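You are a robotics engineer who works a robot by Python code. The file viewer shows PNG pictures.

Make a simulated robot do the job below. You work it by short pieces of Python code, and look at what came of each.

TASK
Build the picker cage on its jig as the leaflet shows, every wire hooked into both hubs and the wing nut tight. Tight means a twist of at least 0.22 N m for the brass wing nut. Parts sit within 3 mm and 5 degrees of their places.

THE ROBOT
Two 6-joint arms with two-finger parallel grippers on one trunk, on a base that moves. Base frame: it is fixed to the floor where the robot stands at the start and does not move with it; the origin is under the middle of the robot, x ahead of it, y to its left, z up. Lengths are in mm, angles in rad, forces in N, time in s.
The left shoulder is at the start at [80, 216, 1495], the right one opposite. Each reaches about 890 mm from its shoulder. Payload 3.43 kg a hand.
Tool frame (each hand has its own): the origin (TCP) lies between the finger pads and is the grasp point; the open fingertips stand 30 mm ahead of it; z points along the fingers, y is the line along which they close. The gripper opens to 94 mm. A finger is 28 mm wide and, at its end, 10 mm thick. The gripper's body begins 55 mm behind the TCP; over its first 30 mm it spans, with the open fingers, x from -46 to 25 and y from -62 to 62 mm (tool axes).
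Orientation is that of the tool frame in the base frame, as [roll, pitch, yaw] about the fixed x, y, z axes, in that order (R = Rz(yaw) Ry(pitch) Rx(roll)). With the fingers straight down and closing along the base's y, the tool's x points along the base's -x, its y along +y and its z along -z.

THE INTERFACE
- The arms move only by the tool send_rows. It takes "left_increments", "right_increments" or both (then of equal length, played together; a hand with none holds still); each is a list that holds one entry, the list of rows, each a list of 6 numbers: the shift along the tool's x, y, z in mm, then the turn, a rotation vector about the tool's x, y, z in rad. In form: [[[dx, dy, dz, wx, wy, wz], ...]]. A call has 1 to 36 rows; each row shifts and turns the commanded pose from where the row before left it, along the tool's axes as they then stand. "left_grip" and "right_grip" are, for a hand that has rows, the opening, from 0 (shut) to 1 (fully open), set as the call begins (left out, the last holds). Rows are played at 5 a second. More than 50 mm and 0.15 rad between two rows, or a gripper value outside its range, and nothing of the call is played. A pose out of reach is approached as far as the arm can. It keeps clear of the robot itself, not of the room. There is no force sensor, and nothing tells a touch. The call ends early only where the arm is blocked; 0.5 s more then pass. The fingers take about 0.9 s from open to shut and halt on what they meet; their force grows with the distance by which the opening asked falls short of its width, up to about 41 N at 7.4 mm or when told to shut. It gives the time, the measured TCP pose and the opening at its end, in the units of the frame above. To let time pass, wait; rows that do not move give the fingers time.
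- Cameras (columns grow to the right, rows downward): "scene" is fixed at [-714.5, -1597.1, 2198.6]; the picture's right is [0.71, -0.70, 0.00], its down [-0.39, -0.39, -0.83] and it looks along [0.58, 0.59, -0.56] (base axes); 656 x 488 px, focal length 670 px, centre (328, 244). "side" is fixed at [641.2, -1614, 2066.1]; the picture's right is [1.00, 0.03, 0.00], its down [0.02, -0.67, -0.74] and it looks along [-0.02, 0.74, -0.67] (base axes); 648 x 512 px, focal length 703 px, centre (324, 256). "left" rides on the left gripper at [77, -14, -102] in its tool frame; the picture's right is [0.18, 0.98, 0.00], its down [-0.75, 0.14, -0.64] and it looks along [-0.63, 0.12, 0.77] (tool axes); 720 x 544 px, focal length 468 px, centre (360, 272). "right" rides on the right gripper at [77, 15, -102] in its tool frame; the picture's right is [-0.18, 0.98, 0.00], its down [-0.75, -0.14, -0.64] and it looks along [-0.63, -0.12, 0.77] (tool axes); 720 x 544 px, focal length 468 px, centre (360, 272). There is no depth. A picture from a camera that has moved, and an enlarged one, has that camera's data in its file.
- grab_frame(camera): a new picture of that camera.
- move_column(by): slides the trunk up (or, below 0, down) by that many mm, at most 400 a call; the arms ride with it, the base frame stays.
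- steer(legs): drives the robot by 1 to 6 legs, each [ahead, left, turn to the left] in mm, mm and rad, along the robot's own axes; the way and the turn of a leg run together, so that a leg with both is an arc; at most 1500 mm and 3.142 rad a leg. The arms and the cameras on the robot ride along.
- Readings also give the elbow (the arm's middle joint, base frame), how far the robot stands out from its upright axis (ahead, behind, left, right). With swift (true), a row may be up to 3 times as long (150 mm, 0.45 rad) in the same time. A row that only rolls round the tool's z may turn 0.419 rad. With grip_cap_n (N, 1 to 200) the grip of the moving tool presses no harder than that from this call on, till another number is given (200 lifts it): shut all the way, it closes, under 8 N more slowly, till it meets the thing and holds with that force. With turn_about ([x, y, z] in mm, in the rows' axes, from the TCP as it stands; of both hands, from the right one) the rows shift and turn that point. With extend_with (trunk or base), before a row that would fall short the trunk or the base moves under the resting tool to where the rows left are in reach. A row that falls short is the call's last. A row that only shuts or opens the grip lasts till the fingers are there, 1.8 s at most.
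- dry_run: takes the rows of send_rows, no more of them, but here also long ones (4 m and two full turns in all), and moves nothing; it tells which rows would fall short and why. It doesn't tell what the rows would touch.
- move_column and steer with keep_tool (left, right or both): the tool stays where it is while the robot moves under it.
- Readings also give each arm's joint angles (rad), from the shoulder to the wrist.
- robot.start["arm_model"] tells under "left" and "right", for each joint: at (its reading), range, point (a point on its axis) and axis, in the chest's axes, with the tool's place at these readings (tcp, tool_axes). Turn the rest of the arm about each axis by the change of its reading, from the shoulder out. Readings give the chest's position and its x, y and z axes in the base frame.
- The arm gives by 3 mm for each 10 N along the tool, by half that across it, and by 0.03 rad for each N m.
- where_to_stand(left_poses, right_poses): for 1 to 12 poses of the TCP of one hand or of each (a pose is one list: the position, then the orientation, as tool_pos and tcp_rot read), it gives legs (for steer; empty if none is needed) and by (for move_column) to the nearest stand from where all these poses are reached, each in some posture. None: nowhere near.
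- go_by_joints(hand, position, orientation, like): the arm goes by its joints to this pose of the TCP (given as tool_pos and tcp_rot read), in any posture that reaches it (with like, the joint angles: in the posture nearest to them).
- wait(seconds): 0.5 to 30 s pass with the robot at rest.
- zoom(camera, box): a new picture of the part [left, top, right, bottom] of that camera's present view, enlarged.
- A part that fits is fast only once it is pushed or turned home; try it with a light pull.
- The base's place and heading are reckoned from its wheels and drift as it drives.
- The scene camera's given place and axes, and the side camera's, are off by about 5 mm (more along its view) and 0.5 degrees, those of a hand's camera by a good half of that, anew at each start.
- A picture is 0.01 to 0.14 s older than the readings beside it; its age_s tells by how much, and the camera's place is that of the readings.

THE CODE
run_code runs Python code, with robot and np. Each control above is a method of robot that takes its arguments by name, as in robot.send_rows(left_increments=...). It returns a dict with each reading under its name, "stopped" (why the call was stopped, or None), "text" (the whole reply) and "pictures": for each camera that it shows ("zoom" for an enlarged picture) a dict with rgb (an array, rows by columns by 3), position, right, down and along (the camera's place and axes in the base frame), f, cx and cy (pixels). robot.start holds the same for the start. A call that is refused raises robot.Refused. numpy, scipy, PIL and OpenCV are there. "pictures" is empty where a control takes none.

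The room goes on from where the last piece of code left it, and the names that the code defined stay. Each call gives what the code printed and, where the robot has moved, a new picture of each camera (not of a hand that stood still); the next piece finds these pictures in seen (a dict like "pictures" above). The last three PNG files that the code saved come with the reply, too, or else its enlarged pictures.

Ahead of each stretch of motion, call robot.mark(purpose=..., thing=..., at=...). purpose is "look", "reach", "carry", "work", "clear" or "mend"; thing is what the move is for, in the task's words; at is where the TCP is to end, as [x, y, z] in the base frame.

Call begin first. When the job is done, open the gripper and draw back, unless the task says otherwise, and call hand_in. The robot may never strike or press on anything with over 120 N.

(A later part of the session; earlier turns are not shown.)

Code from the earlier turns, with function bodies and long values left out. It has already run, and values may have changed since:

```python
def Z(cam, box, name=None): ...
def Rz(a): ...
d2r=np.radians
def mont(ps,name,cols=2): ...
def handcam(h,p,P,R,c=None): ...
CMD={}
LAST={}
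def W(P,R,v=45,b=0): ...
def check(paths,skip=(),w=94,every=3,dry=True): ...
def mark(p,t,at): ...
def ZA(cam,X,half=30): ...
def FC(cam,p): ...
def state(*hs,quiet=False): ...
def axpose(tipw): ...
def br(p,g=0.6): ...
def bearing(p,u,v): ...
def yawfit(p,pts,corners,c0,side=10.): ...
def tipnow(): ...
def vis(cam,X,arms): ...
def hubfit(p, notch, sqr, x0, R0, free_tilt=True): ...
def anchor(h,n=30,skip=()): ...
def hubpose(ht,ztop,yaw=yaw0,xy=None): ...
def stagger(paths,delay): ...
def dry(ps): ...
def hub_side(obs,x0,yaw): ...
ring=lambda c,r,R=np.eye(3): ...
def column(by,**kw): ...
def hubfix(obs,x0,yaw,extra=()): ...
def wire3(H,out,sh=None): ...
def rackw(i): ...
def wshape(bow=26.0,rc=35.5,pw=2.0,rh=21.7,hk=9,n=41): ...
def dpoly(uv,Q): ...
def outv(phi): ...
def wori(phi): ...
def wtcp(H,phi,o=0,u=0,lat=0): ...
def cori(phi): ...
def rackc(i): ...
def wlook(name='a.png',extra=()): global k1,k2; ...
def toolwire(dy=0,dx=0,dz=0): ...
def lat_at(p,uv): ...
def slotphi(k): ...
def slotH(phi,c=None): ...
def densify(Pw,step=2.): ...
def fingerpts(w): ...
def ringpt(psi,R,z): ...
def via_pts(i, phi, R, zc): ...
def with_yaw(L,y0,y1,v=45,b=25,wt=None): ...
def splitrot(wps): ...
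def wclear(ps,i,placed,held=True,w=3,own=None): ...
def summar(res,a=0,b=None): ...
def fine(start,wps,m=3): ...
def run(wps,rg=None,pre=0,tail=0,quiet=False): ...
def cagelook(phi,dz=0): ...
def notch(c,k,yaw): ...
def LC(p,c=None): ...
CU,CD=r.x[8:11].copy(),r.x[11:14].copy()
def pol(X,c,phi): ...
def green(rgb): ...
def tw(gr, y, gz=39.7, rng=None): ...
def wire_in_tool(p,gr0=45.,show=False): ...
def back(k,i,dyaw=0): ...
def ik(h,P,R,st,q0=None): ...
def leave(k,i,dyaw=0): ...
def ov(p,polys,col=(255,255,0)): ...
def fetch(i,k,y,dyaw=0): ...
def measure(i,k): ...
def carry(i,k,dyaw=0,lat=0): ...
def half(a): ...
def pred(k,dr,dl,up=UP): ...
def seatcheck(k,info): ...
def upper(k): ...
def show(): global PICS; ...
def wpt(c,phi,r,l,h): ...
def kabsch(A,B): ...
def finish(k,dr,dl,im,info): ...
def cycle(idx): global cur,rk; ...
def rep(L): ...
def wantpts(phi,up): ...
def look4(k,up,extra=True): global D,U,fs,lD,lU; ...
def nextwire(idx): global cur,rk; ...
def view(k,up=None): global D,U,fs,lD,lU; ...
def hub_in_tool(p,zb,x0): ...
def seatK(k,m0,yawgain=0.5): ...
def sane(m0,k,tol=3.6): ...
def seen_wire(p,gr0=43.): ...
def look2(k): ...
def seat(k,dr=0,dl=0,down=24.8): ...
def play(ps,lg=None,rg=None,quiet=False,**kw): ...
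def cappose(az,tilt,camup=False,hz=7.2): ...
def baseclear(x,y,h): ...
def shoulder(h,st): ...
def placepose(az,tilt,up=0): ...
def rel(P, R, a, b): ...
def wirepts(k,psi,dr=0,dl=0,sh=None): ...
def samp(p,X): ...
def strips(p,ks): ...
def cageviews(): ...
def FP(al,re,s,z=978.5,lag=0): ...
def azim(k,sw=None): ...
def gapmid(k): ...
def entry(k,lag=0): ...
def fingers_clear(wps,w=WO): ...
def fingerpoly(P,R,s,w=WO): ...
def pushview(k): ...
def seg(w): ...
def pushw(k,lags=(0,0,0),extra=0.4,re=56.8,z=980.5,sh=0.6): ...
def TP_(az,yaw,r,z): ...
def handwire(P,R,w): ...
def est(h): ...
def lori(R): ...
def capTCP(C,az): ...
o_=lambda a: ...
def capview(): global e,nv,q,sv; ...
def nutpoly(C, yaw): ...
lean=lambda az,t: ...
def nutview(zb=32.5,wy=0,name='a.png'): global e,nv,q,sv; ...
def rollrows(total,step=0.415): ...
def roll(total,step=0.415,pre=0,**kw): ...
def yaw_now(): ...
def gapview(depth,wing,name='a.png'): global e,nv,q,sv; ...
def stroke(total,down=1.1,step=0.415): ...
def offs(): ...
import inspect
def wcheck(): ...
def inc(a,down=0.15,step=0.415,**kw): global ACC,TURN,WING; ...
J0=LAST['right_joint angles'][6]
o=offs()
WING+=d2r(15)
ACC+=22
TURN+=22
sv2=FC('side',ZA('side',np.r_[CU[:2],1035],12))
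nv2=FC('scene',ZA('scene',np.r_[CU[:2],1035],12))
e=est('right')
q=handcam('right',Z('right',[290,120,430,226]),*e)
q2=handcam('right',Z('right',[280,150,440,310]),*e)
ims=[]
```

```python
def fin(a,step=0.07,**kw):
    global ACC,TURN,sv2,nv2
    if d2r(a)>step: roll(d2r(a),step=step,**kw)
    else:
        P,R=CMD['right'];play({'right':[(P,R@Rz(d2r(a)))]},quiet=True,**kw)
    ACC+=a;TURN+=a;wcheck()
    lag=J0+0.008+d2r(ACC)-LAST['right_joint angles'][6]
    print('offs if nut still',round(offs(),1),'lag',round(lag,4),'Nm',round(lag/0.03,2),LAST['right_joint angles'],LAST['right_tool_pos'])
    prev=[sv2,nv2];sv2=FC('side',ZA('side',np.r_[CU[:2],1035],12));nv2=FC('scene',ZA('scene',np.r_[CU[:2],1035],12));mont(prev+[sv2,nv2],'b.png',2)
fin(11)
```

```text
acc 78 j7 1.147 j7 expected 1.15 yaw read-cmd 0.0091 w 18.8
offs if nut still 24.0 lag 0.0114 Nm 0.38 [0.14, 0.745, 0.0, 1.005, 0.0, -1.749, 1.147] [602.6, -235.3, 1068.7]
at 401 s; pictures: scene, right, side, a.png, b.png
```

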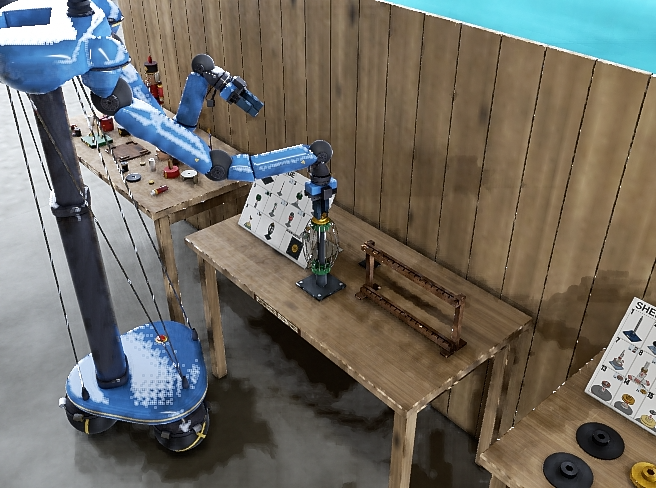

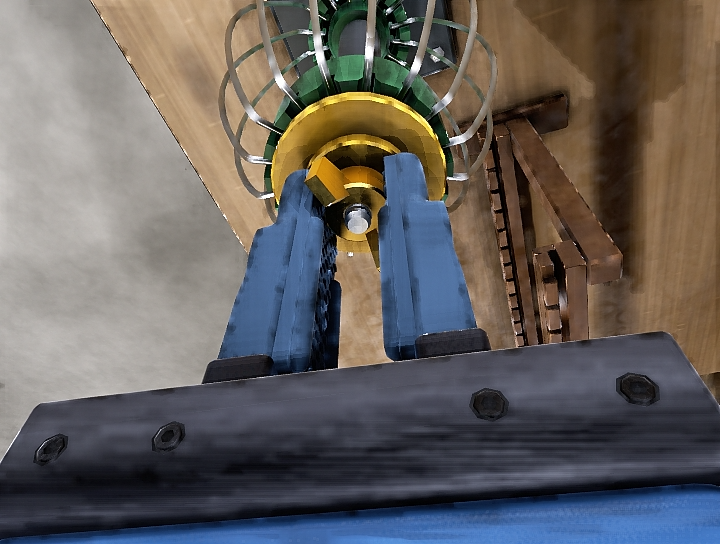

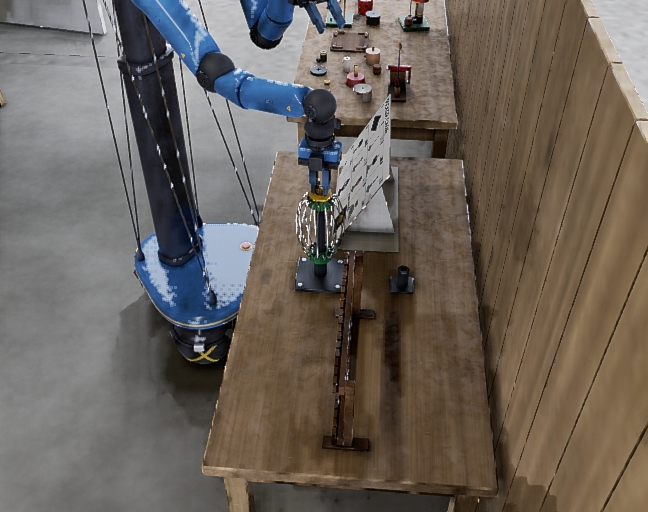

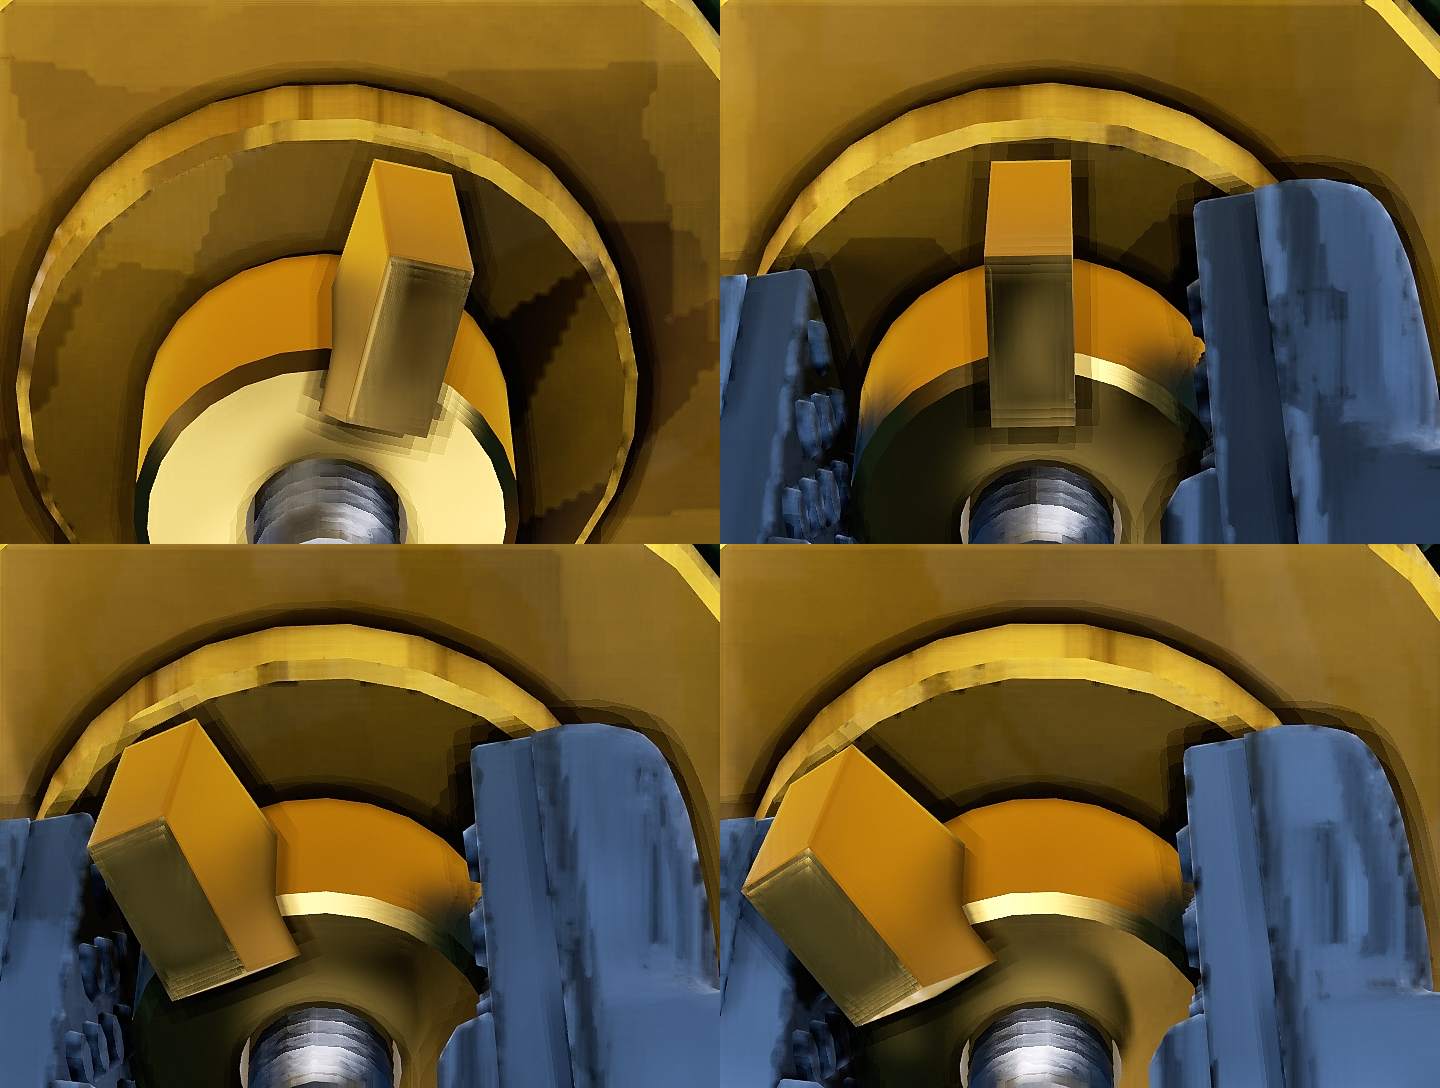

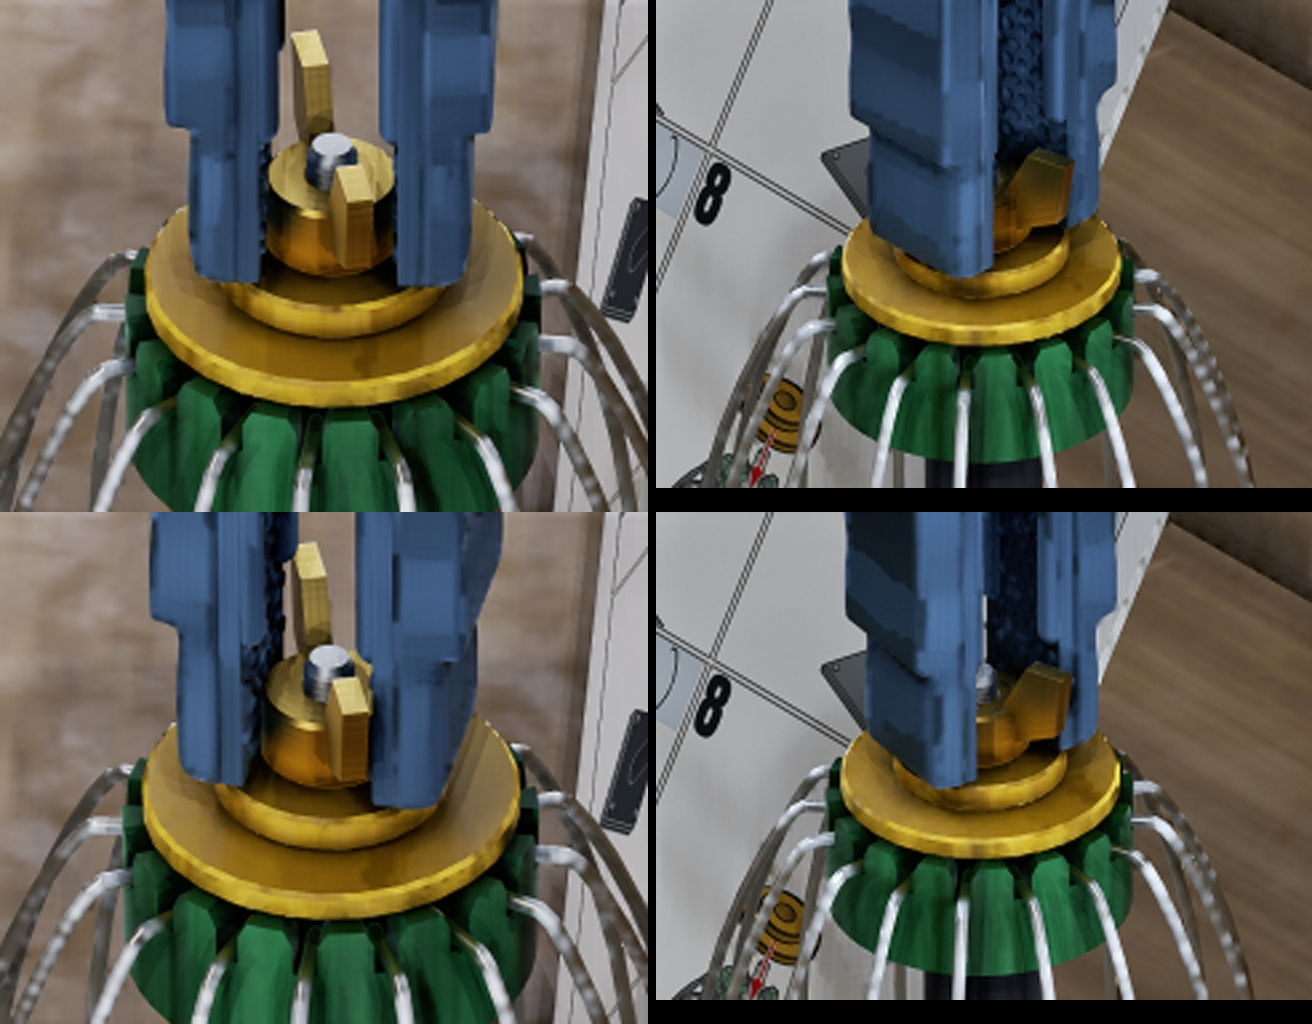

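```python
fin(2)
```

```text
acc 80 j7 1.178 j7 expected 1.185 yaw read-cmd 0.016 w 18.9
offs if nut still 26.0 lag 0.0153 Nm 0.51 [0.138, 0.745, 0.0, 1.007, -0.002, -1.751, 1.178] [602.6, -235.0, 1068.7]
at 401 s; pictures: scene, side, a.png, b.png
```

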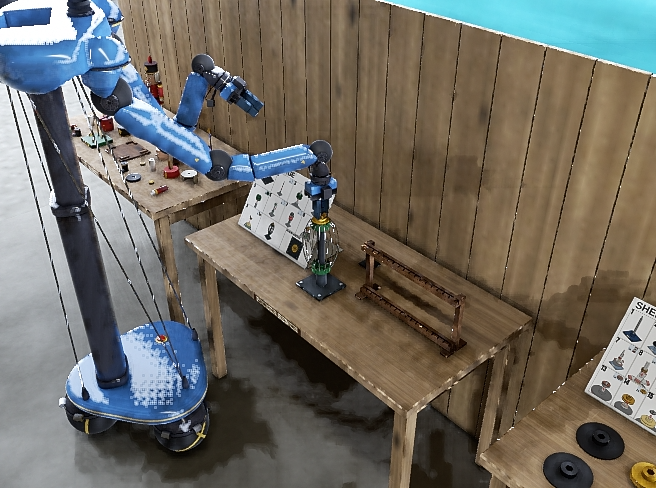

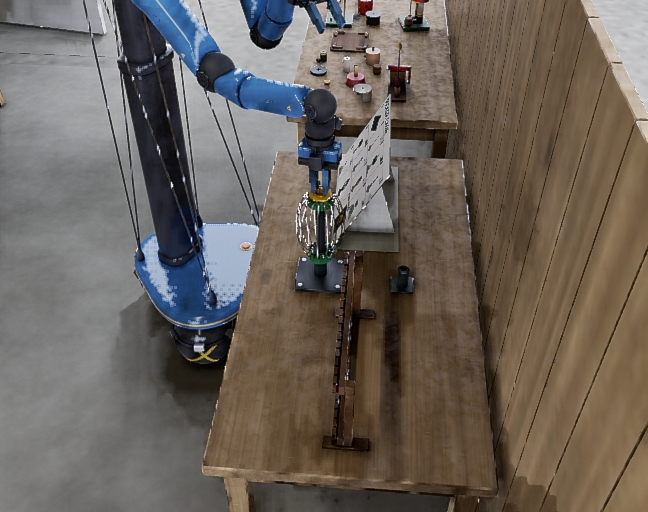

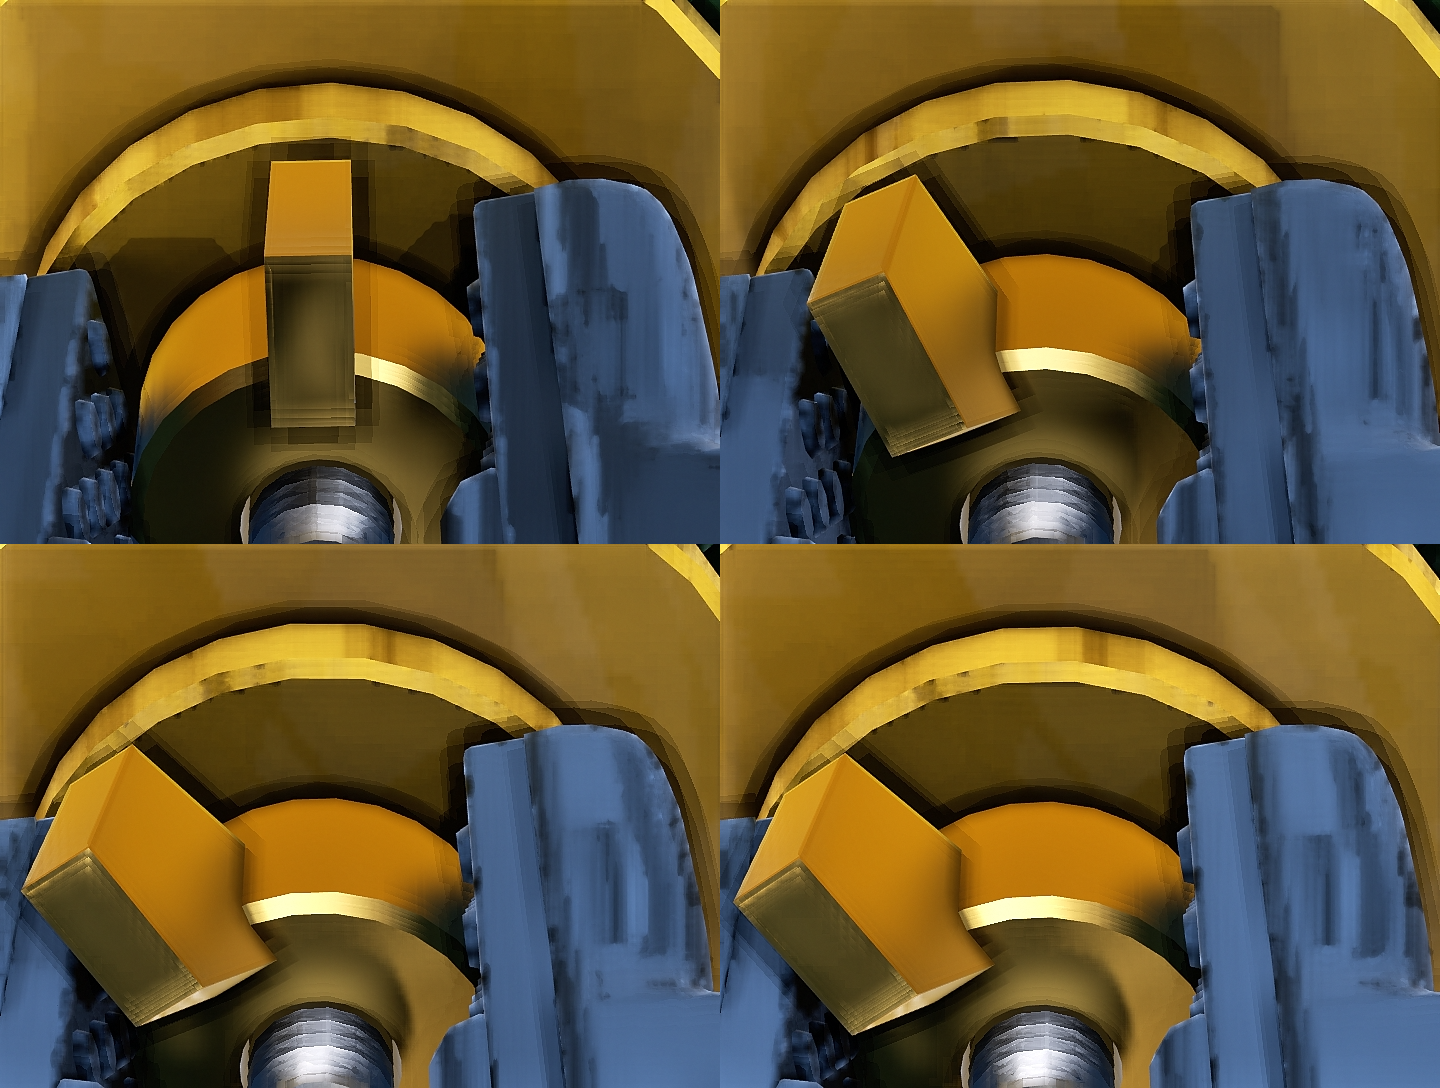

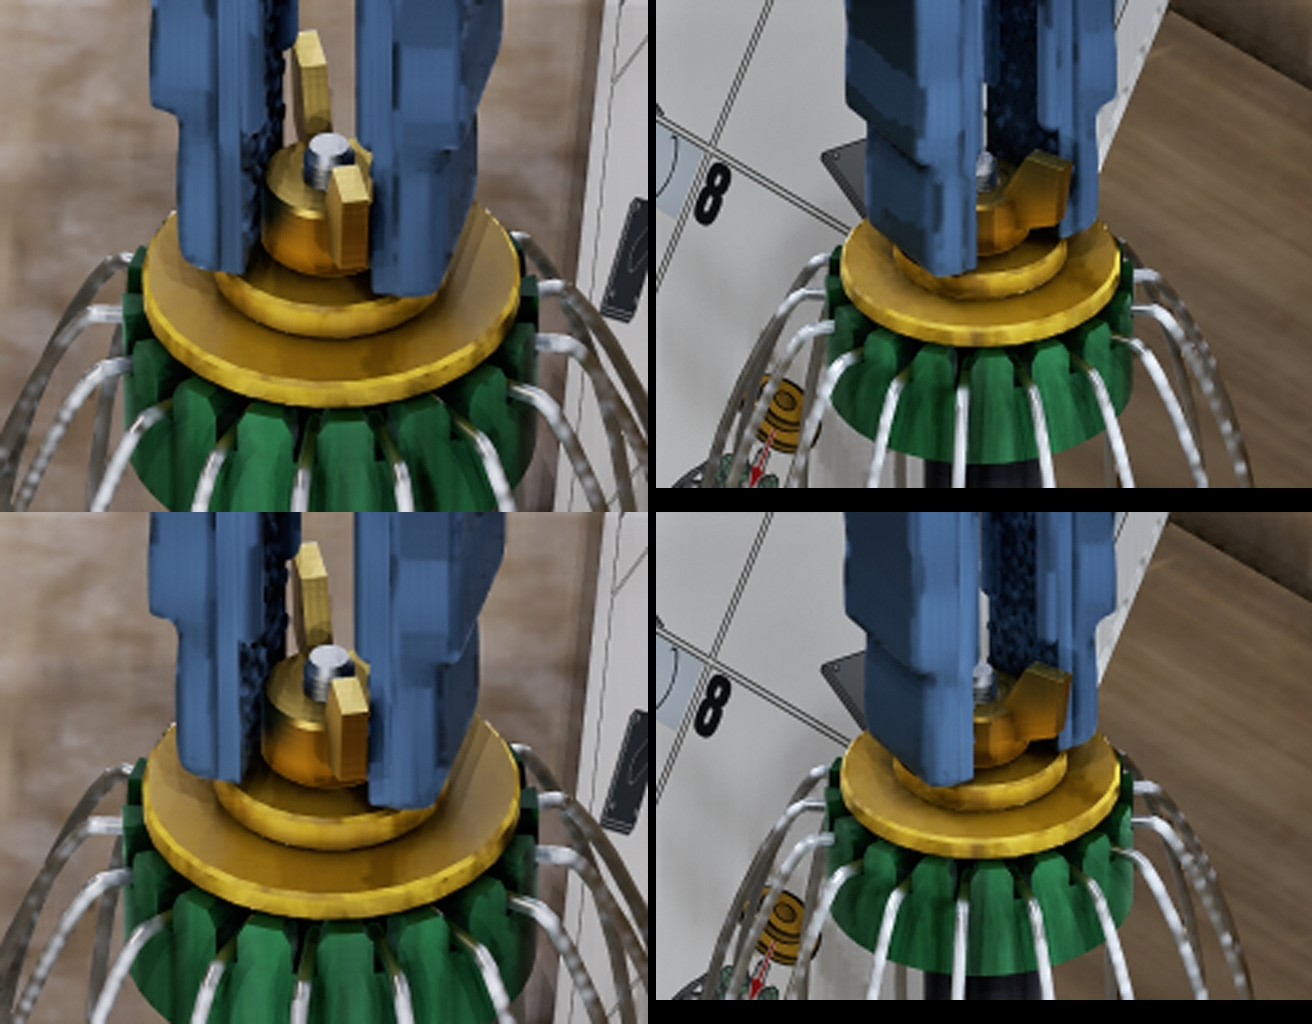

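```python
cv_=cageviews(); mont(strips(cv_[0],range(1,17))+strips(cv_[1],range(1,17)),'a.png',8)
print(CMD['right'])
```

```text
(array([ 600.546, -235.352, 1067.75 ]), array([[ 0.246,  0.969,  0.002],
       [ 0.969, -0.246, -0.001],
       [-0.001,  0.003, -1.   ]]))
at 401 s; pictures: a.png
```

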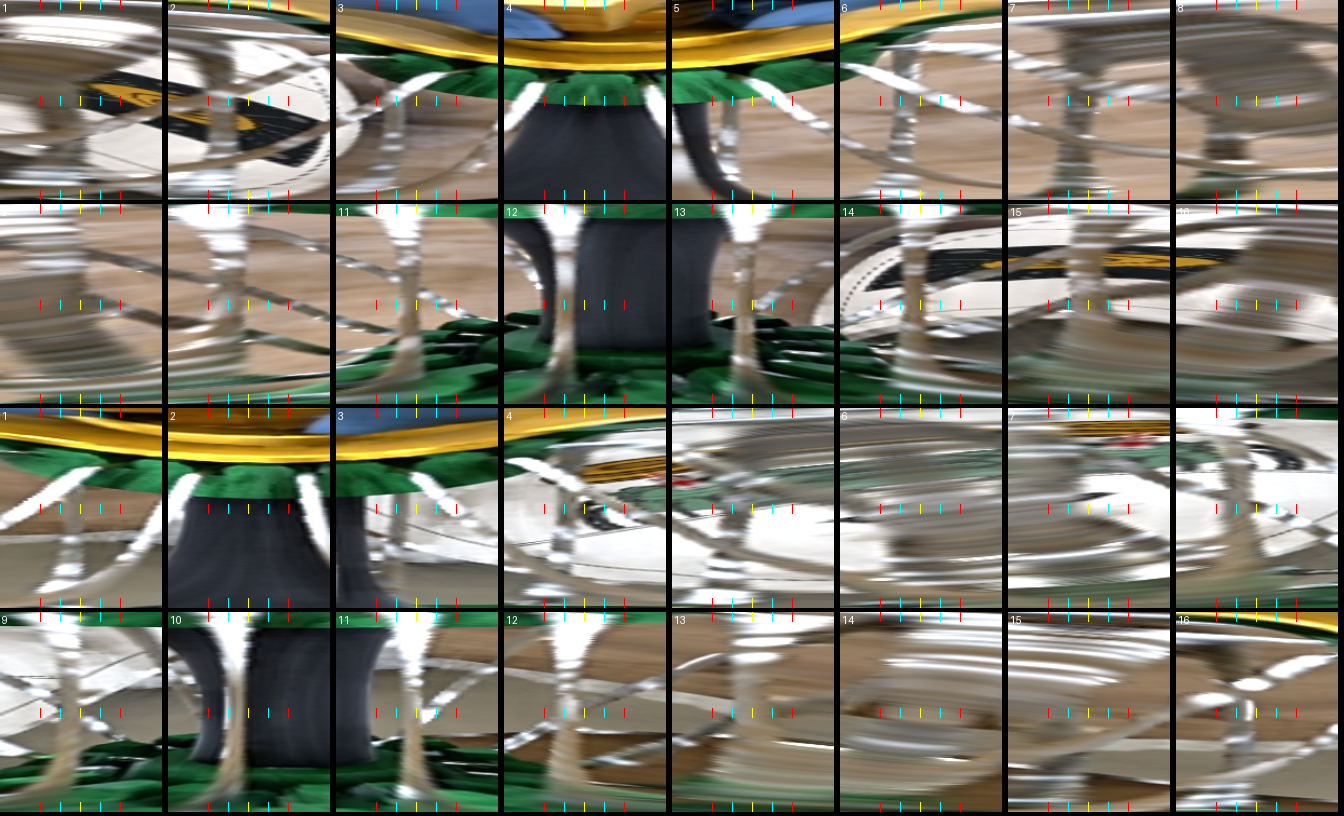

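```python
mark('clear','wing nut',[510,-170,1200])
P,R=CMD['right'];play({'right':[(P,R@Rz(-d2r(2.1)))]},quiet=True);ACC-=2.1;wcheck()
prev=[sv2,nv2];sv2=FC('side',ZA('side',np.r_[CU[:2],1035],12));nv2=FC('scene',ZA('scene',np.r_[CU[:2],1035],12));mont(prev+[sv2,nv2],'b.png',2)
cv_=cageviews(); mont(strips(cv_[0],range(1,17))+strips(cv_[1],range(1,17)),'c.png',8)
P,R=CMD['right'];az=np.degrees(np.arctan2(-349,478))
OUT=[W(P+[0,0,18],R,v=14),W(P+[0,0,45],R,v=25,b=10),W([510,-170,1190],lean(az,28)@R,v=35)]
print(np.round((lean(az,28)@R)[:,2],2))
check({'right':OUT},w=54,every=2)
```

```text
acc 77.9 j7 1.155 j7 expected 1.149 yaw read-cmd 0.0024 w 18.9
[ 0.38 -0.28 -0.88]
rows 8
  right 0 [ 601. -235. 1079.] [ 0.14  0.74  0.    1.04  0.   -1.78  1.15] [('axle', 22), ('cage', 23)]
  right 2 [ 595. -231. 1117.] [ 0.14  0.72  0.    1.2   0.   -1.89  1.15] [('axle', 37), ('cage', 60)]
  right 4 [ 551. -200. 1155.] [ 0.14  0.48  0.    1.74  0.   -1.95  1.15] [('axle', 81), ('cage', 92)]
  right 6 [ 516. -174. 1185.] [ 0.14  0.33  0.    2.06  0.   -1.93  1.15] [('cage', 128), ('axle', 130)]
  right 7 [ 510. -170. 1190.] [ 0.14  0.3   0.    2.11  0.   -1.92  1.15] [('cage', 134), ('axle', 139)]
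right worst (22, 'axle', 0) margin 0.06 err 0.0 dq 0.29
every row is in reach
at 402 s; pictures: scene, side, a.png, b.png, c.png
```

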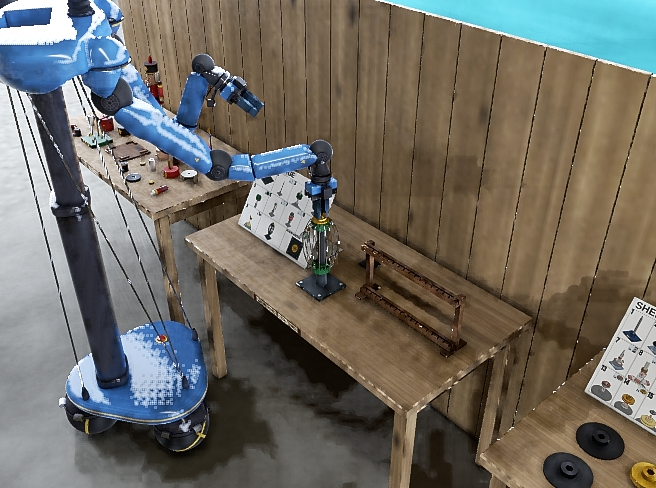

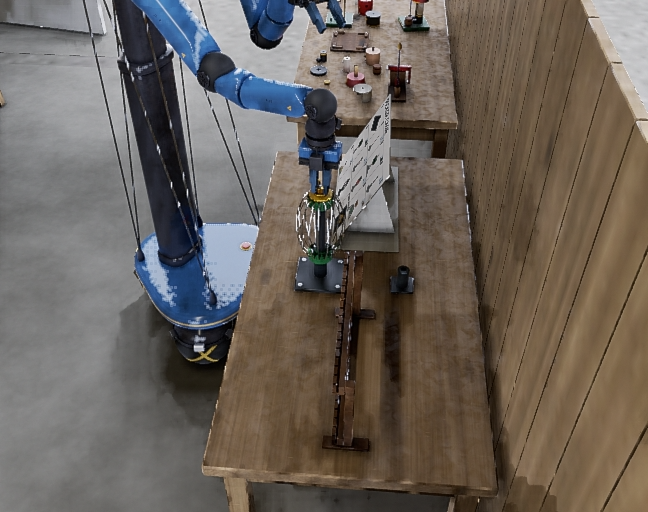

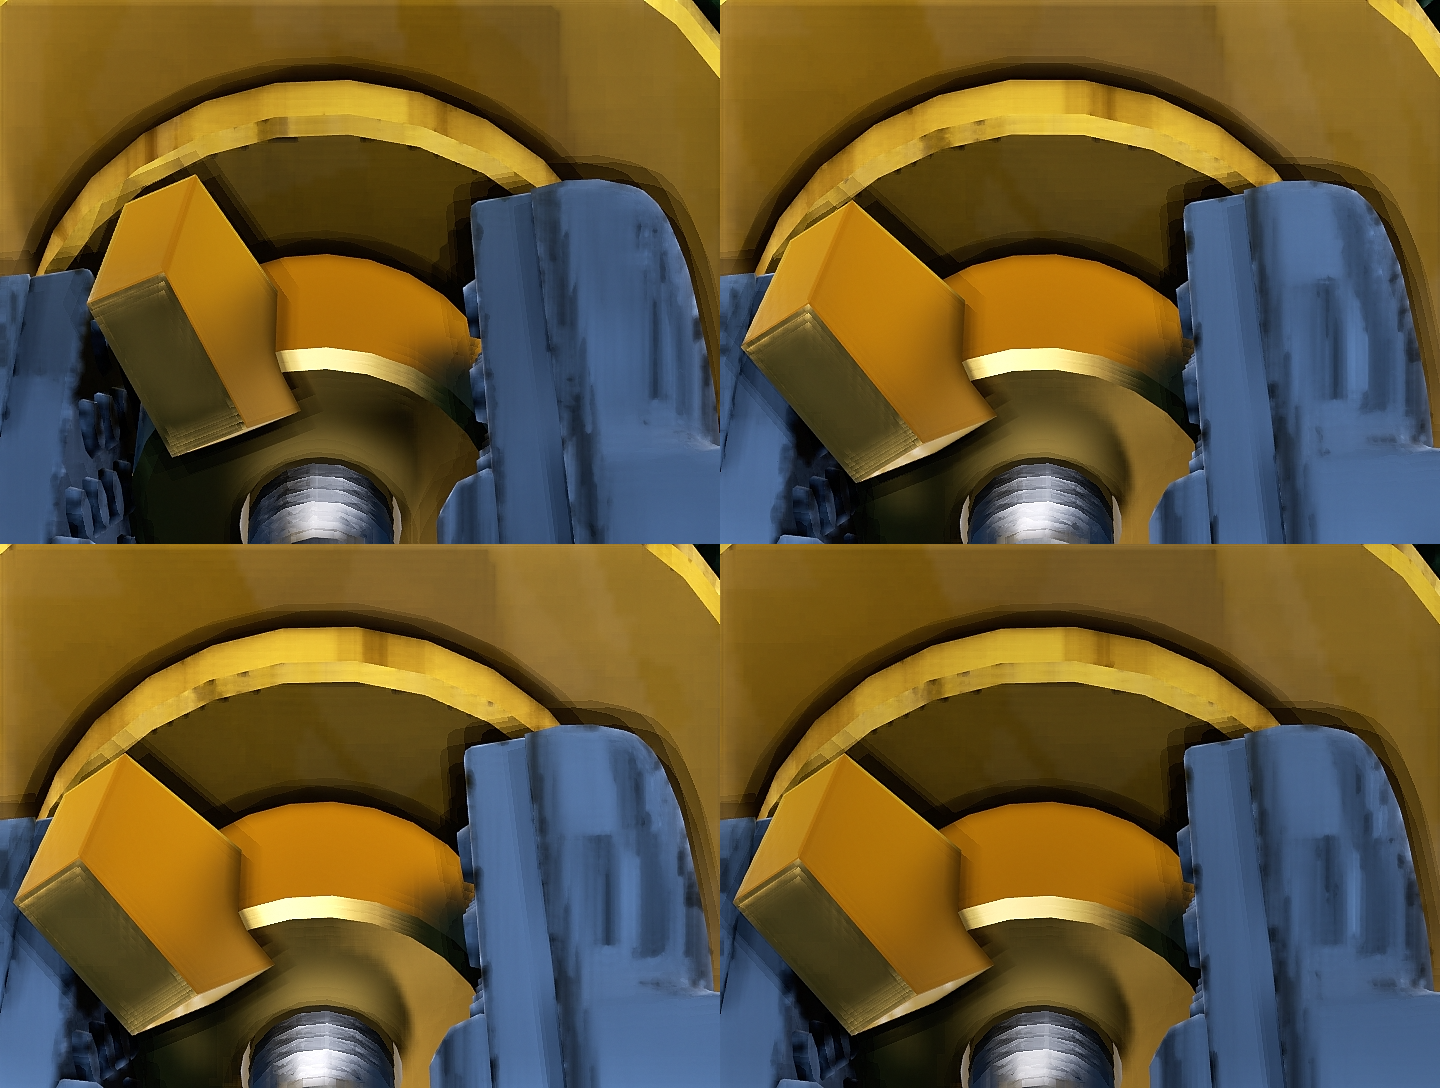

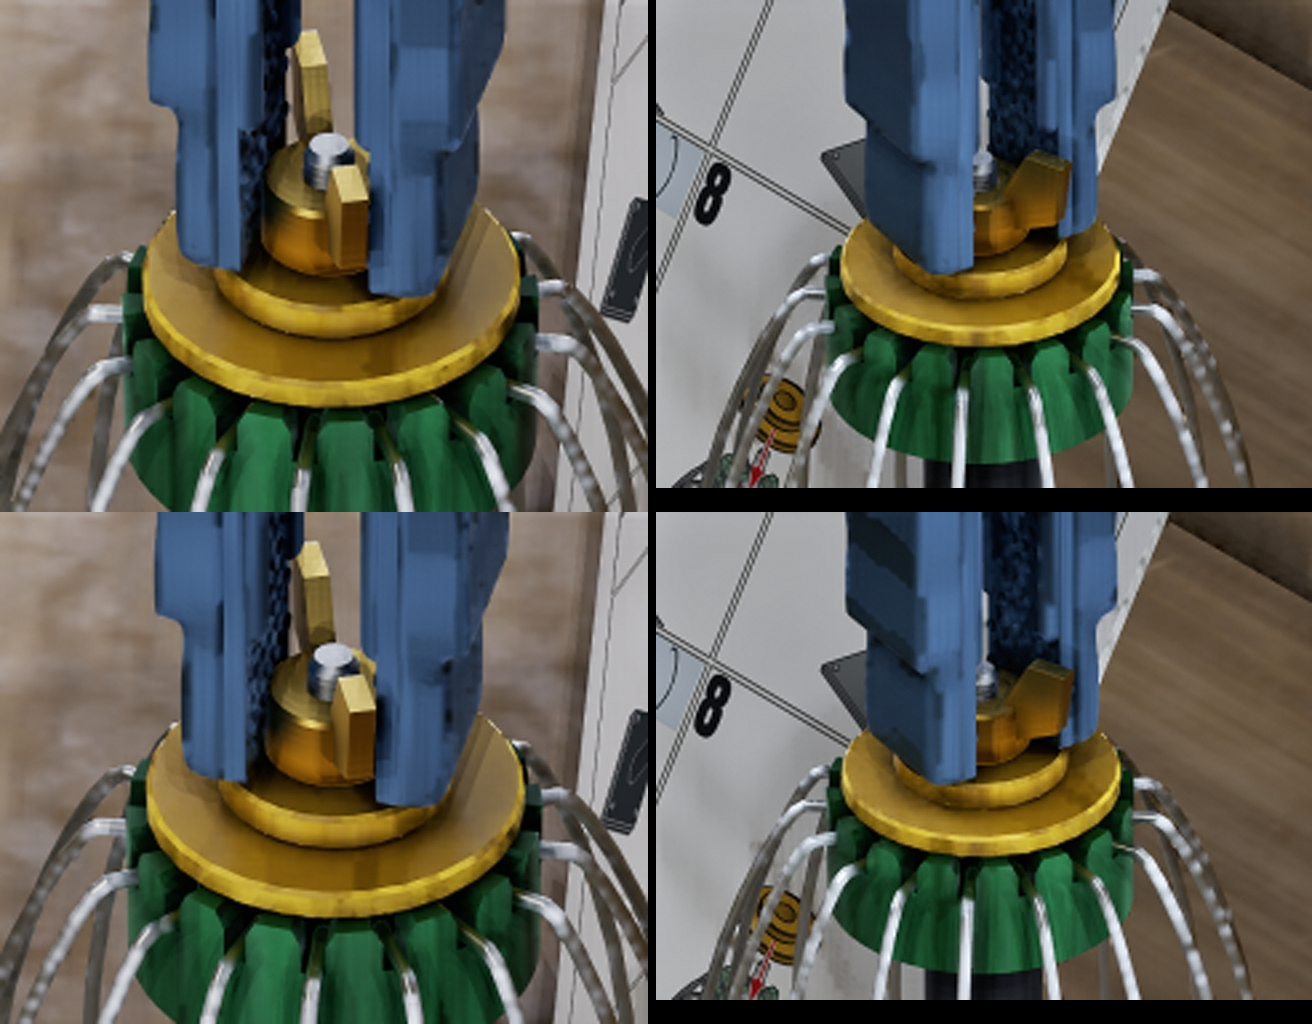

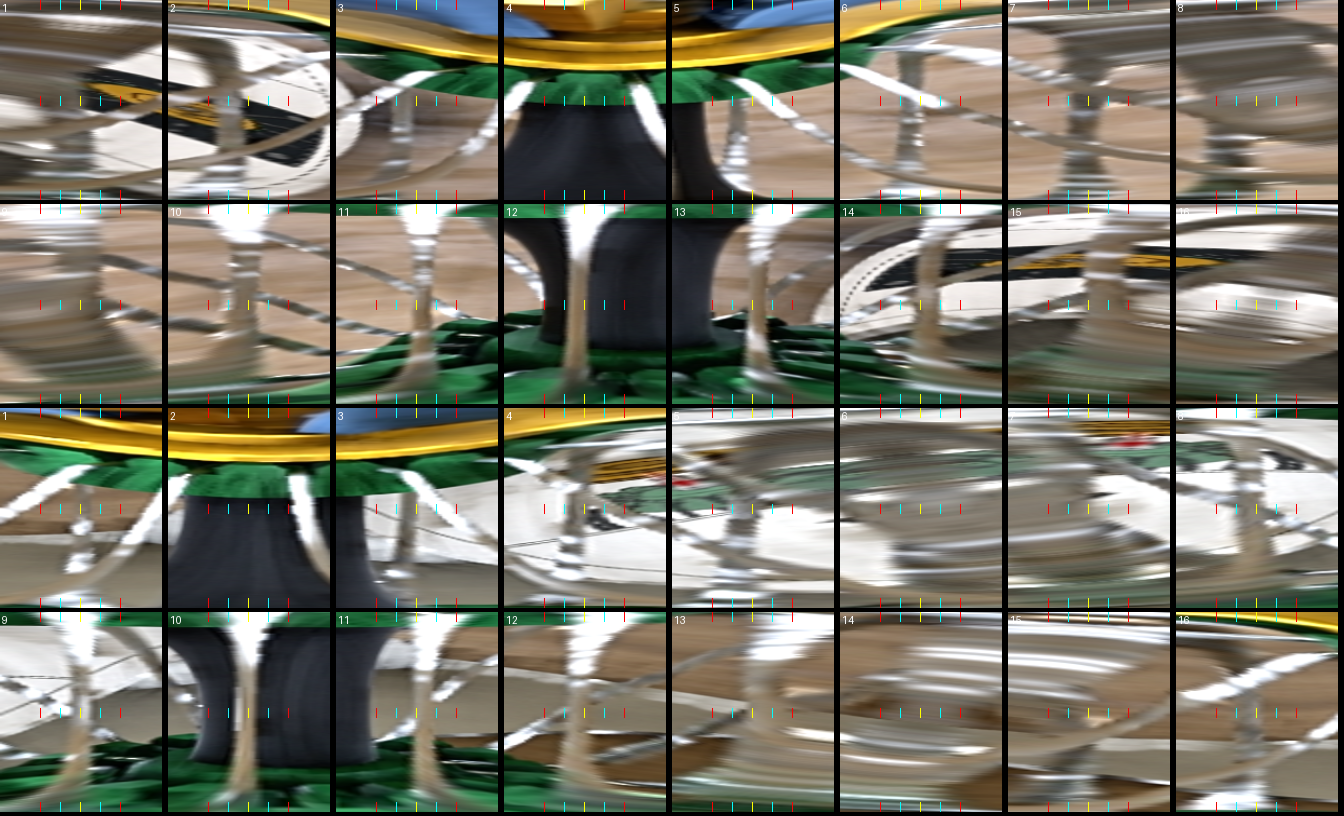

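```python
mark('clear','wing nut',[510,-170,1190])
run(OUT,rg=54,pre=4)
cv_=cageviews(); mont(strips(cv_[0],range(1,17))+strips(cv_[1],range(1,17)),'a.png',8)
sv2=FC('side',ZA('side',np.r_[CU[:2],1035],12));nv2=FC('scene',ZA('scene',np.r_[CU[:2],1035],12))
mont([sv2,nv2]+list(cv_),'b.png',2)
```

```text
right cmd [ 510. -170. 1190.] meas-cmd [ 3.8 -0.7  1.4] fk-cmd [ 1.8  0.7 -0.3] rot [ 0.002 -0.002  0.002] w 53.6 q [0.14, 0.305, 0.0, 2.103, 0.003, -1.916, 1.154] cz 1493.5 t 405.0
at 405 s; pictures: scene, right, side, a.png, b.png
```

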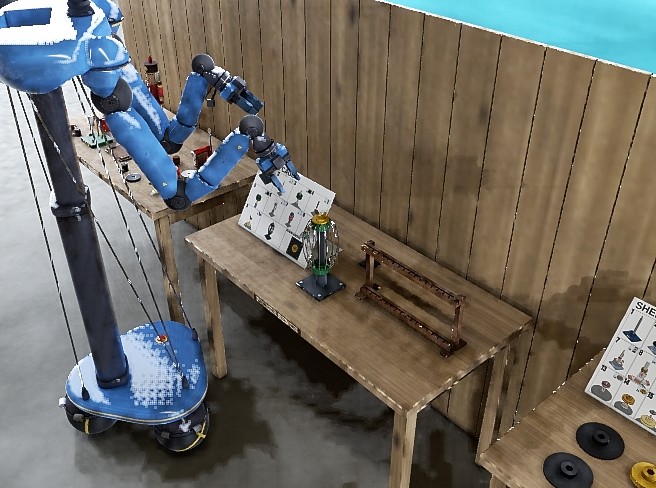

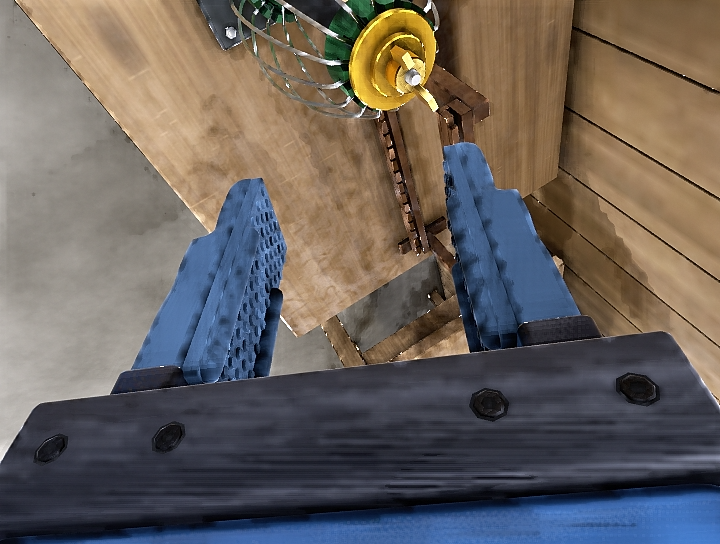

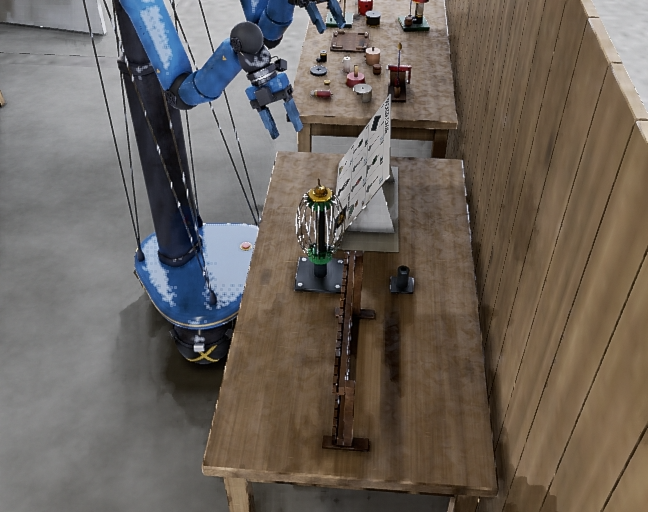

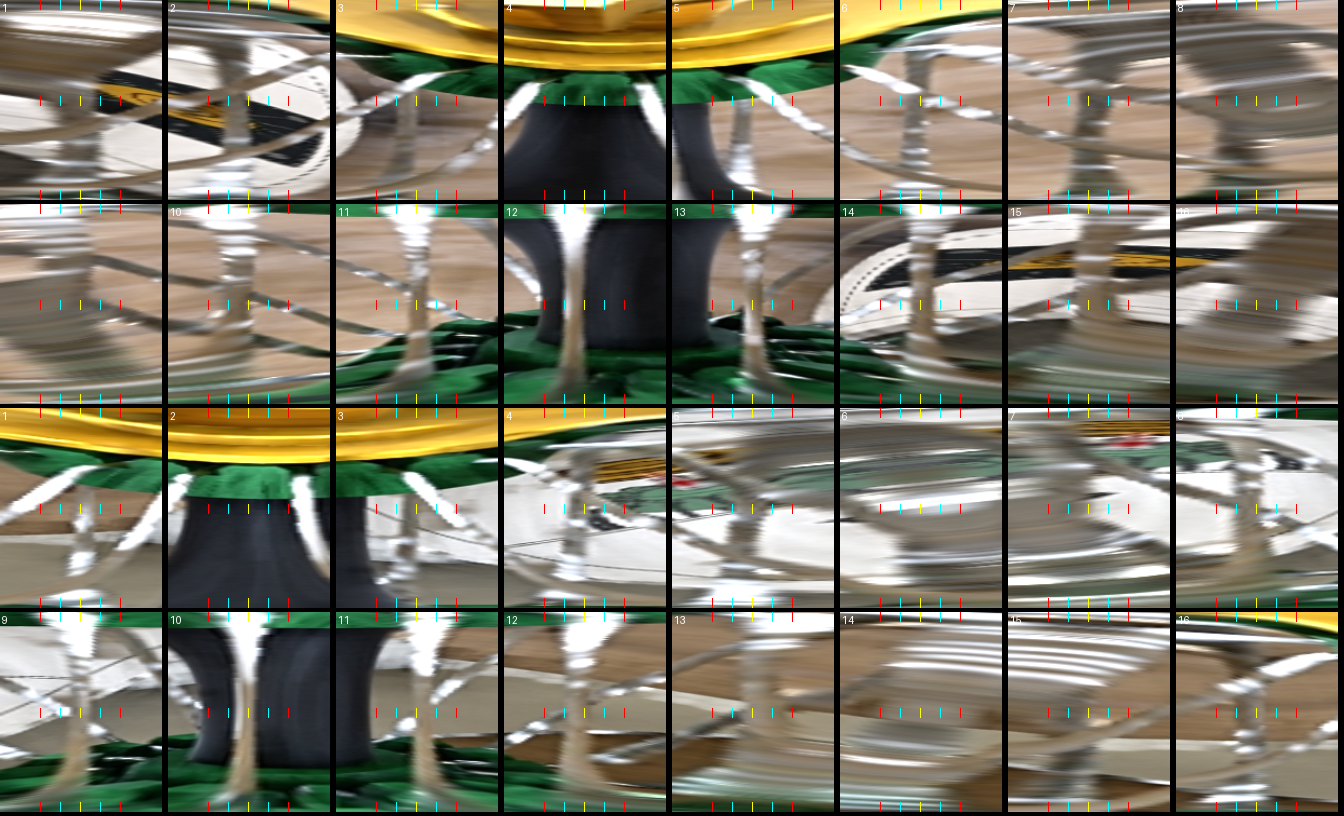

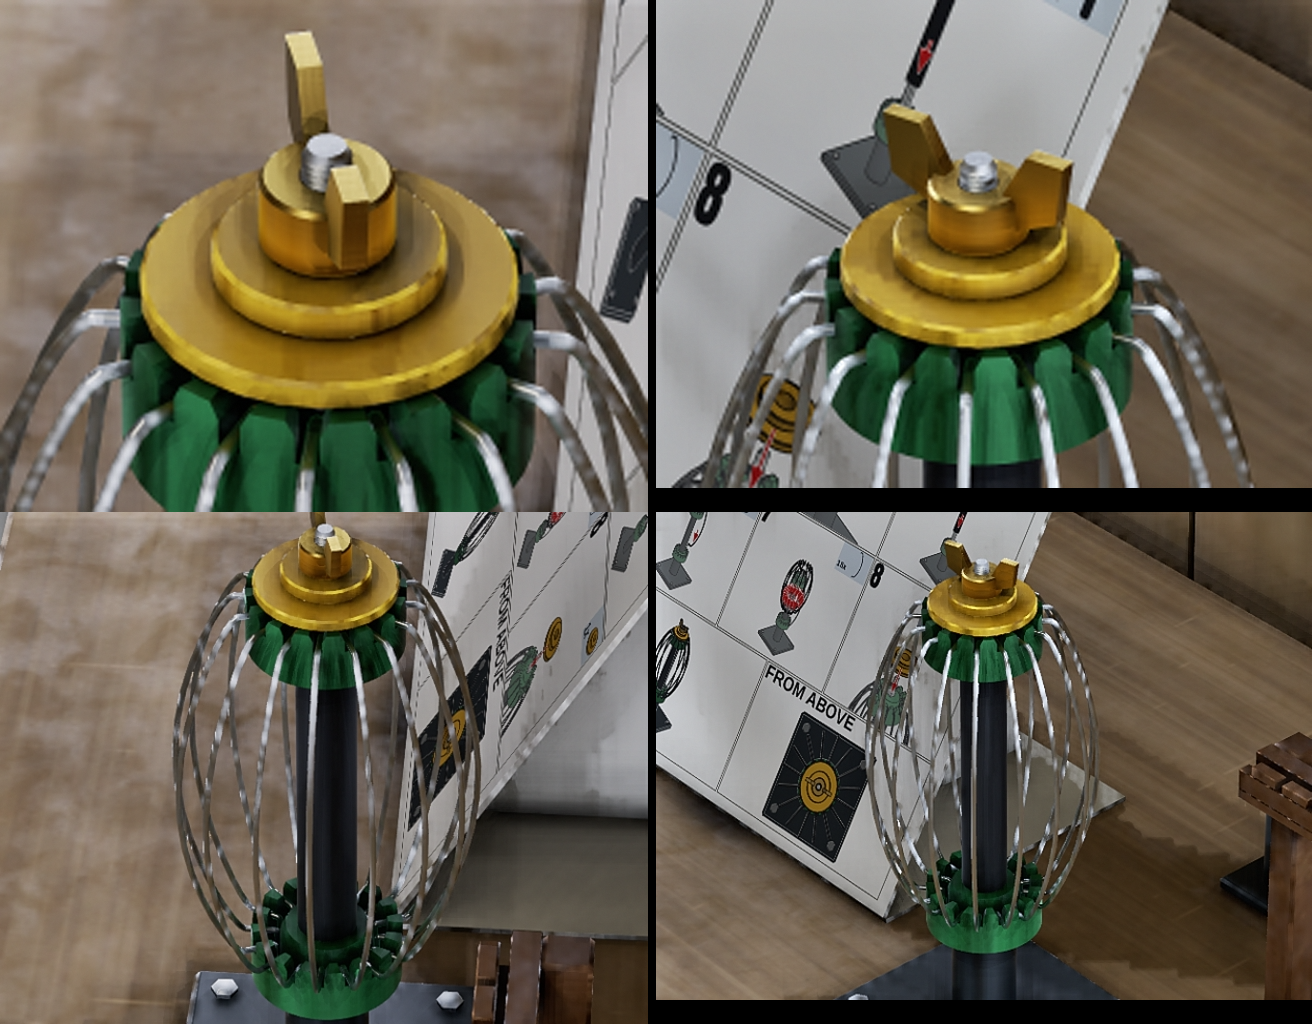

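```python
a=FC('side',ZA('side',np.r_[CD[:2],CD[2]],18));b=FC('scene',ZA('scene',np.r_[CD[:2],CD[2]],18))
c=Z('scene',[228,160,348,280]);d=Z('right',[220,0,460,180])
mont([a,b],'a.png',2);mont([c],'b.png',1);mont([d],'c.png',1)
```

```text
at 405 s; pictures: a.png, b.png, c.png
```

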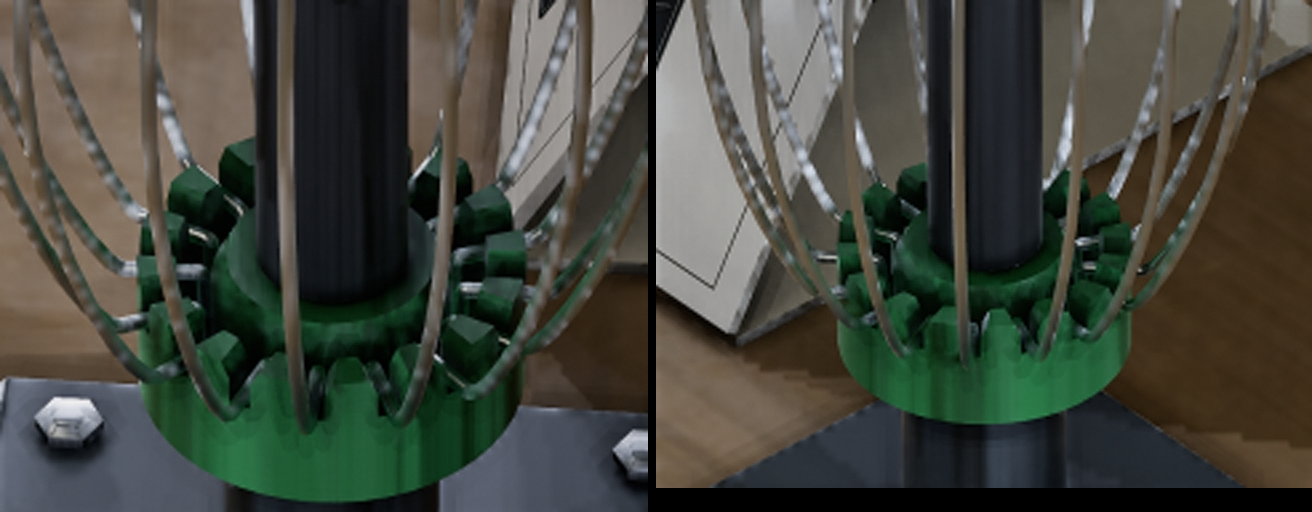

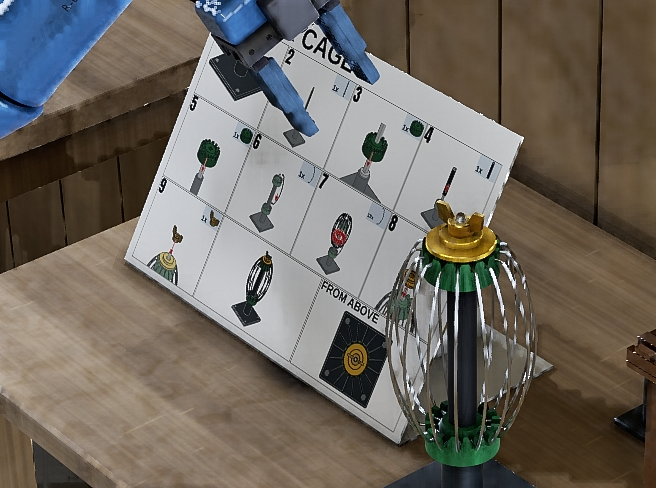

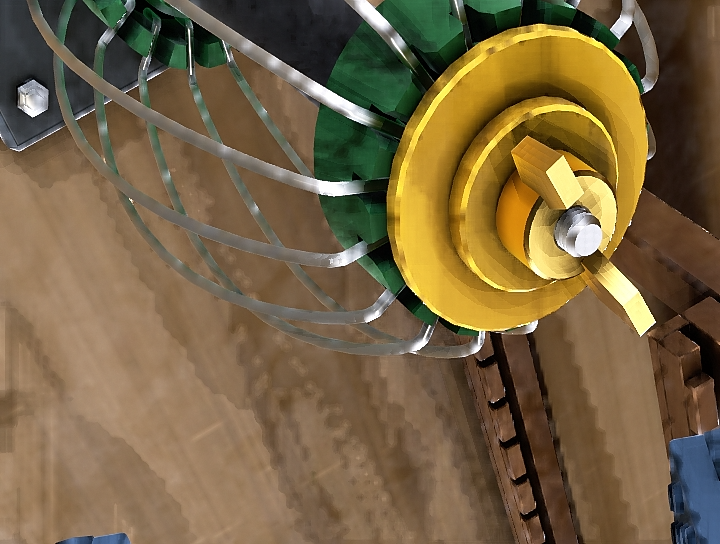

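Request:
hand_in()

```text
Handed in.
```

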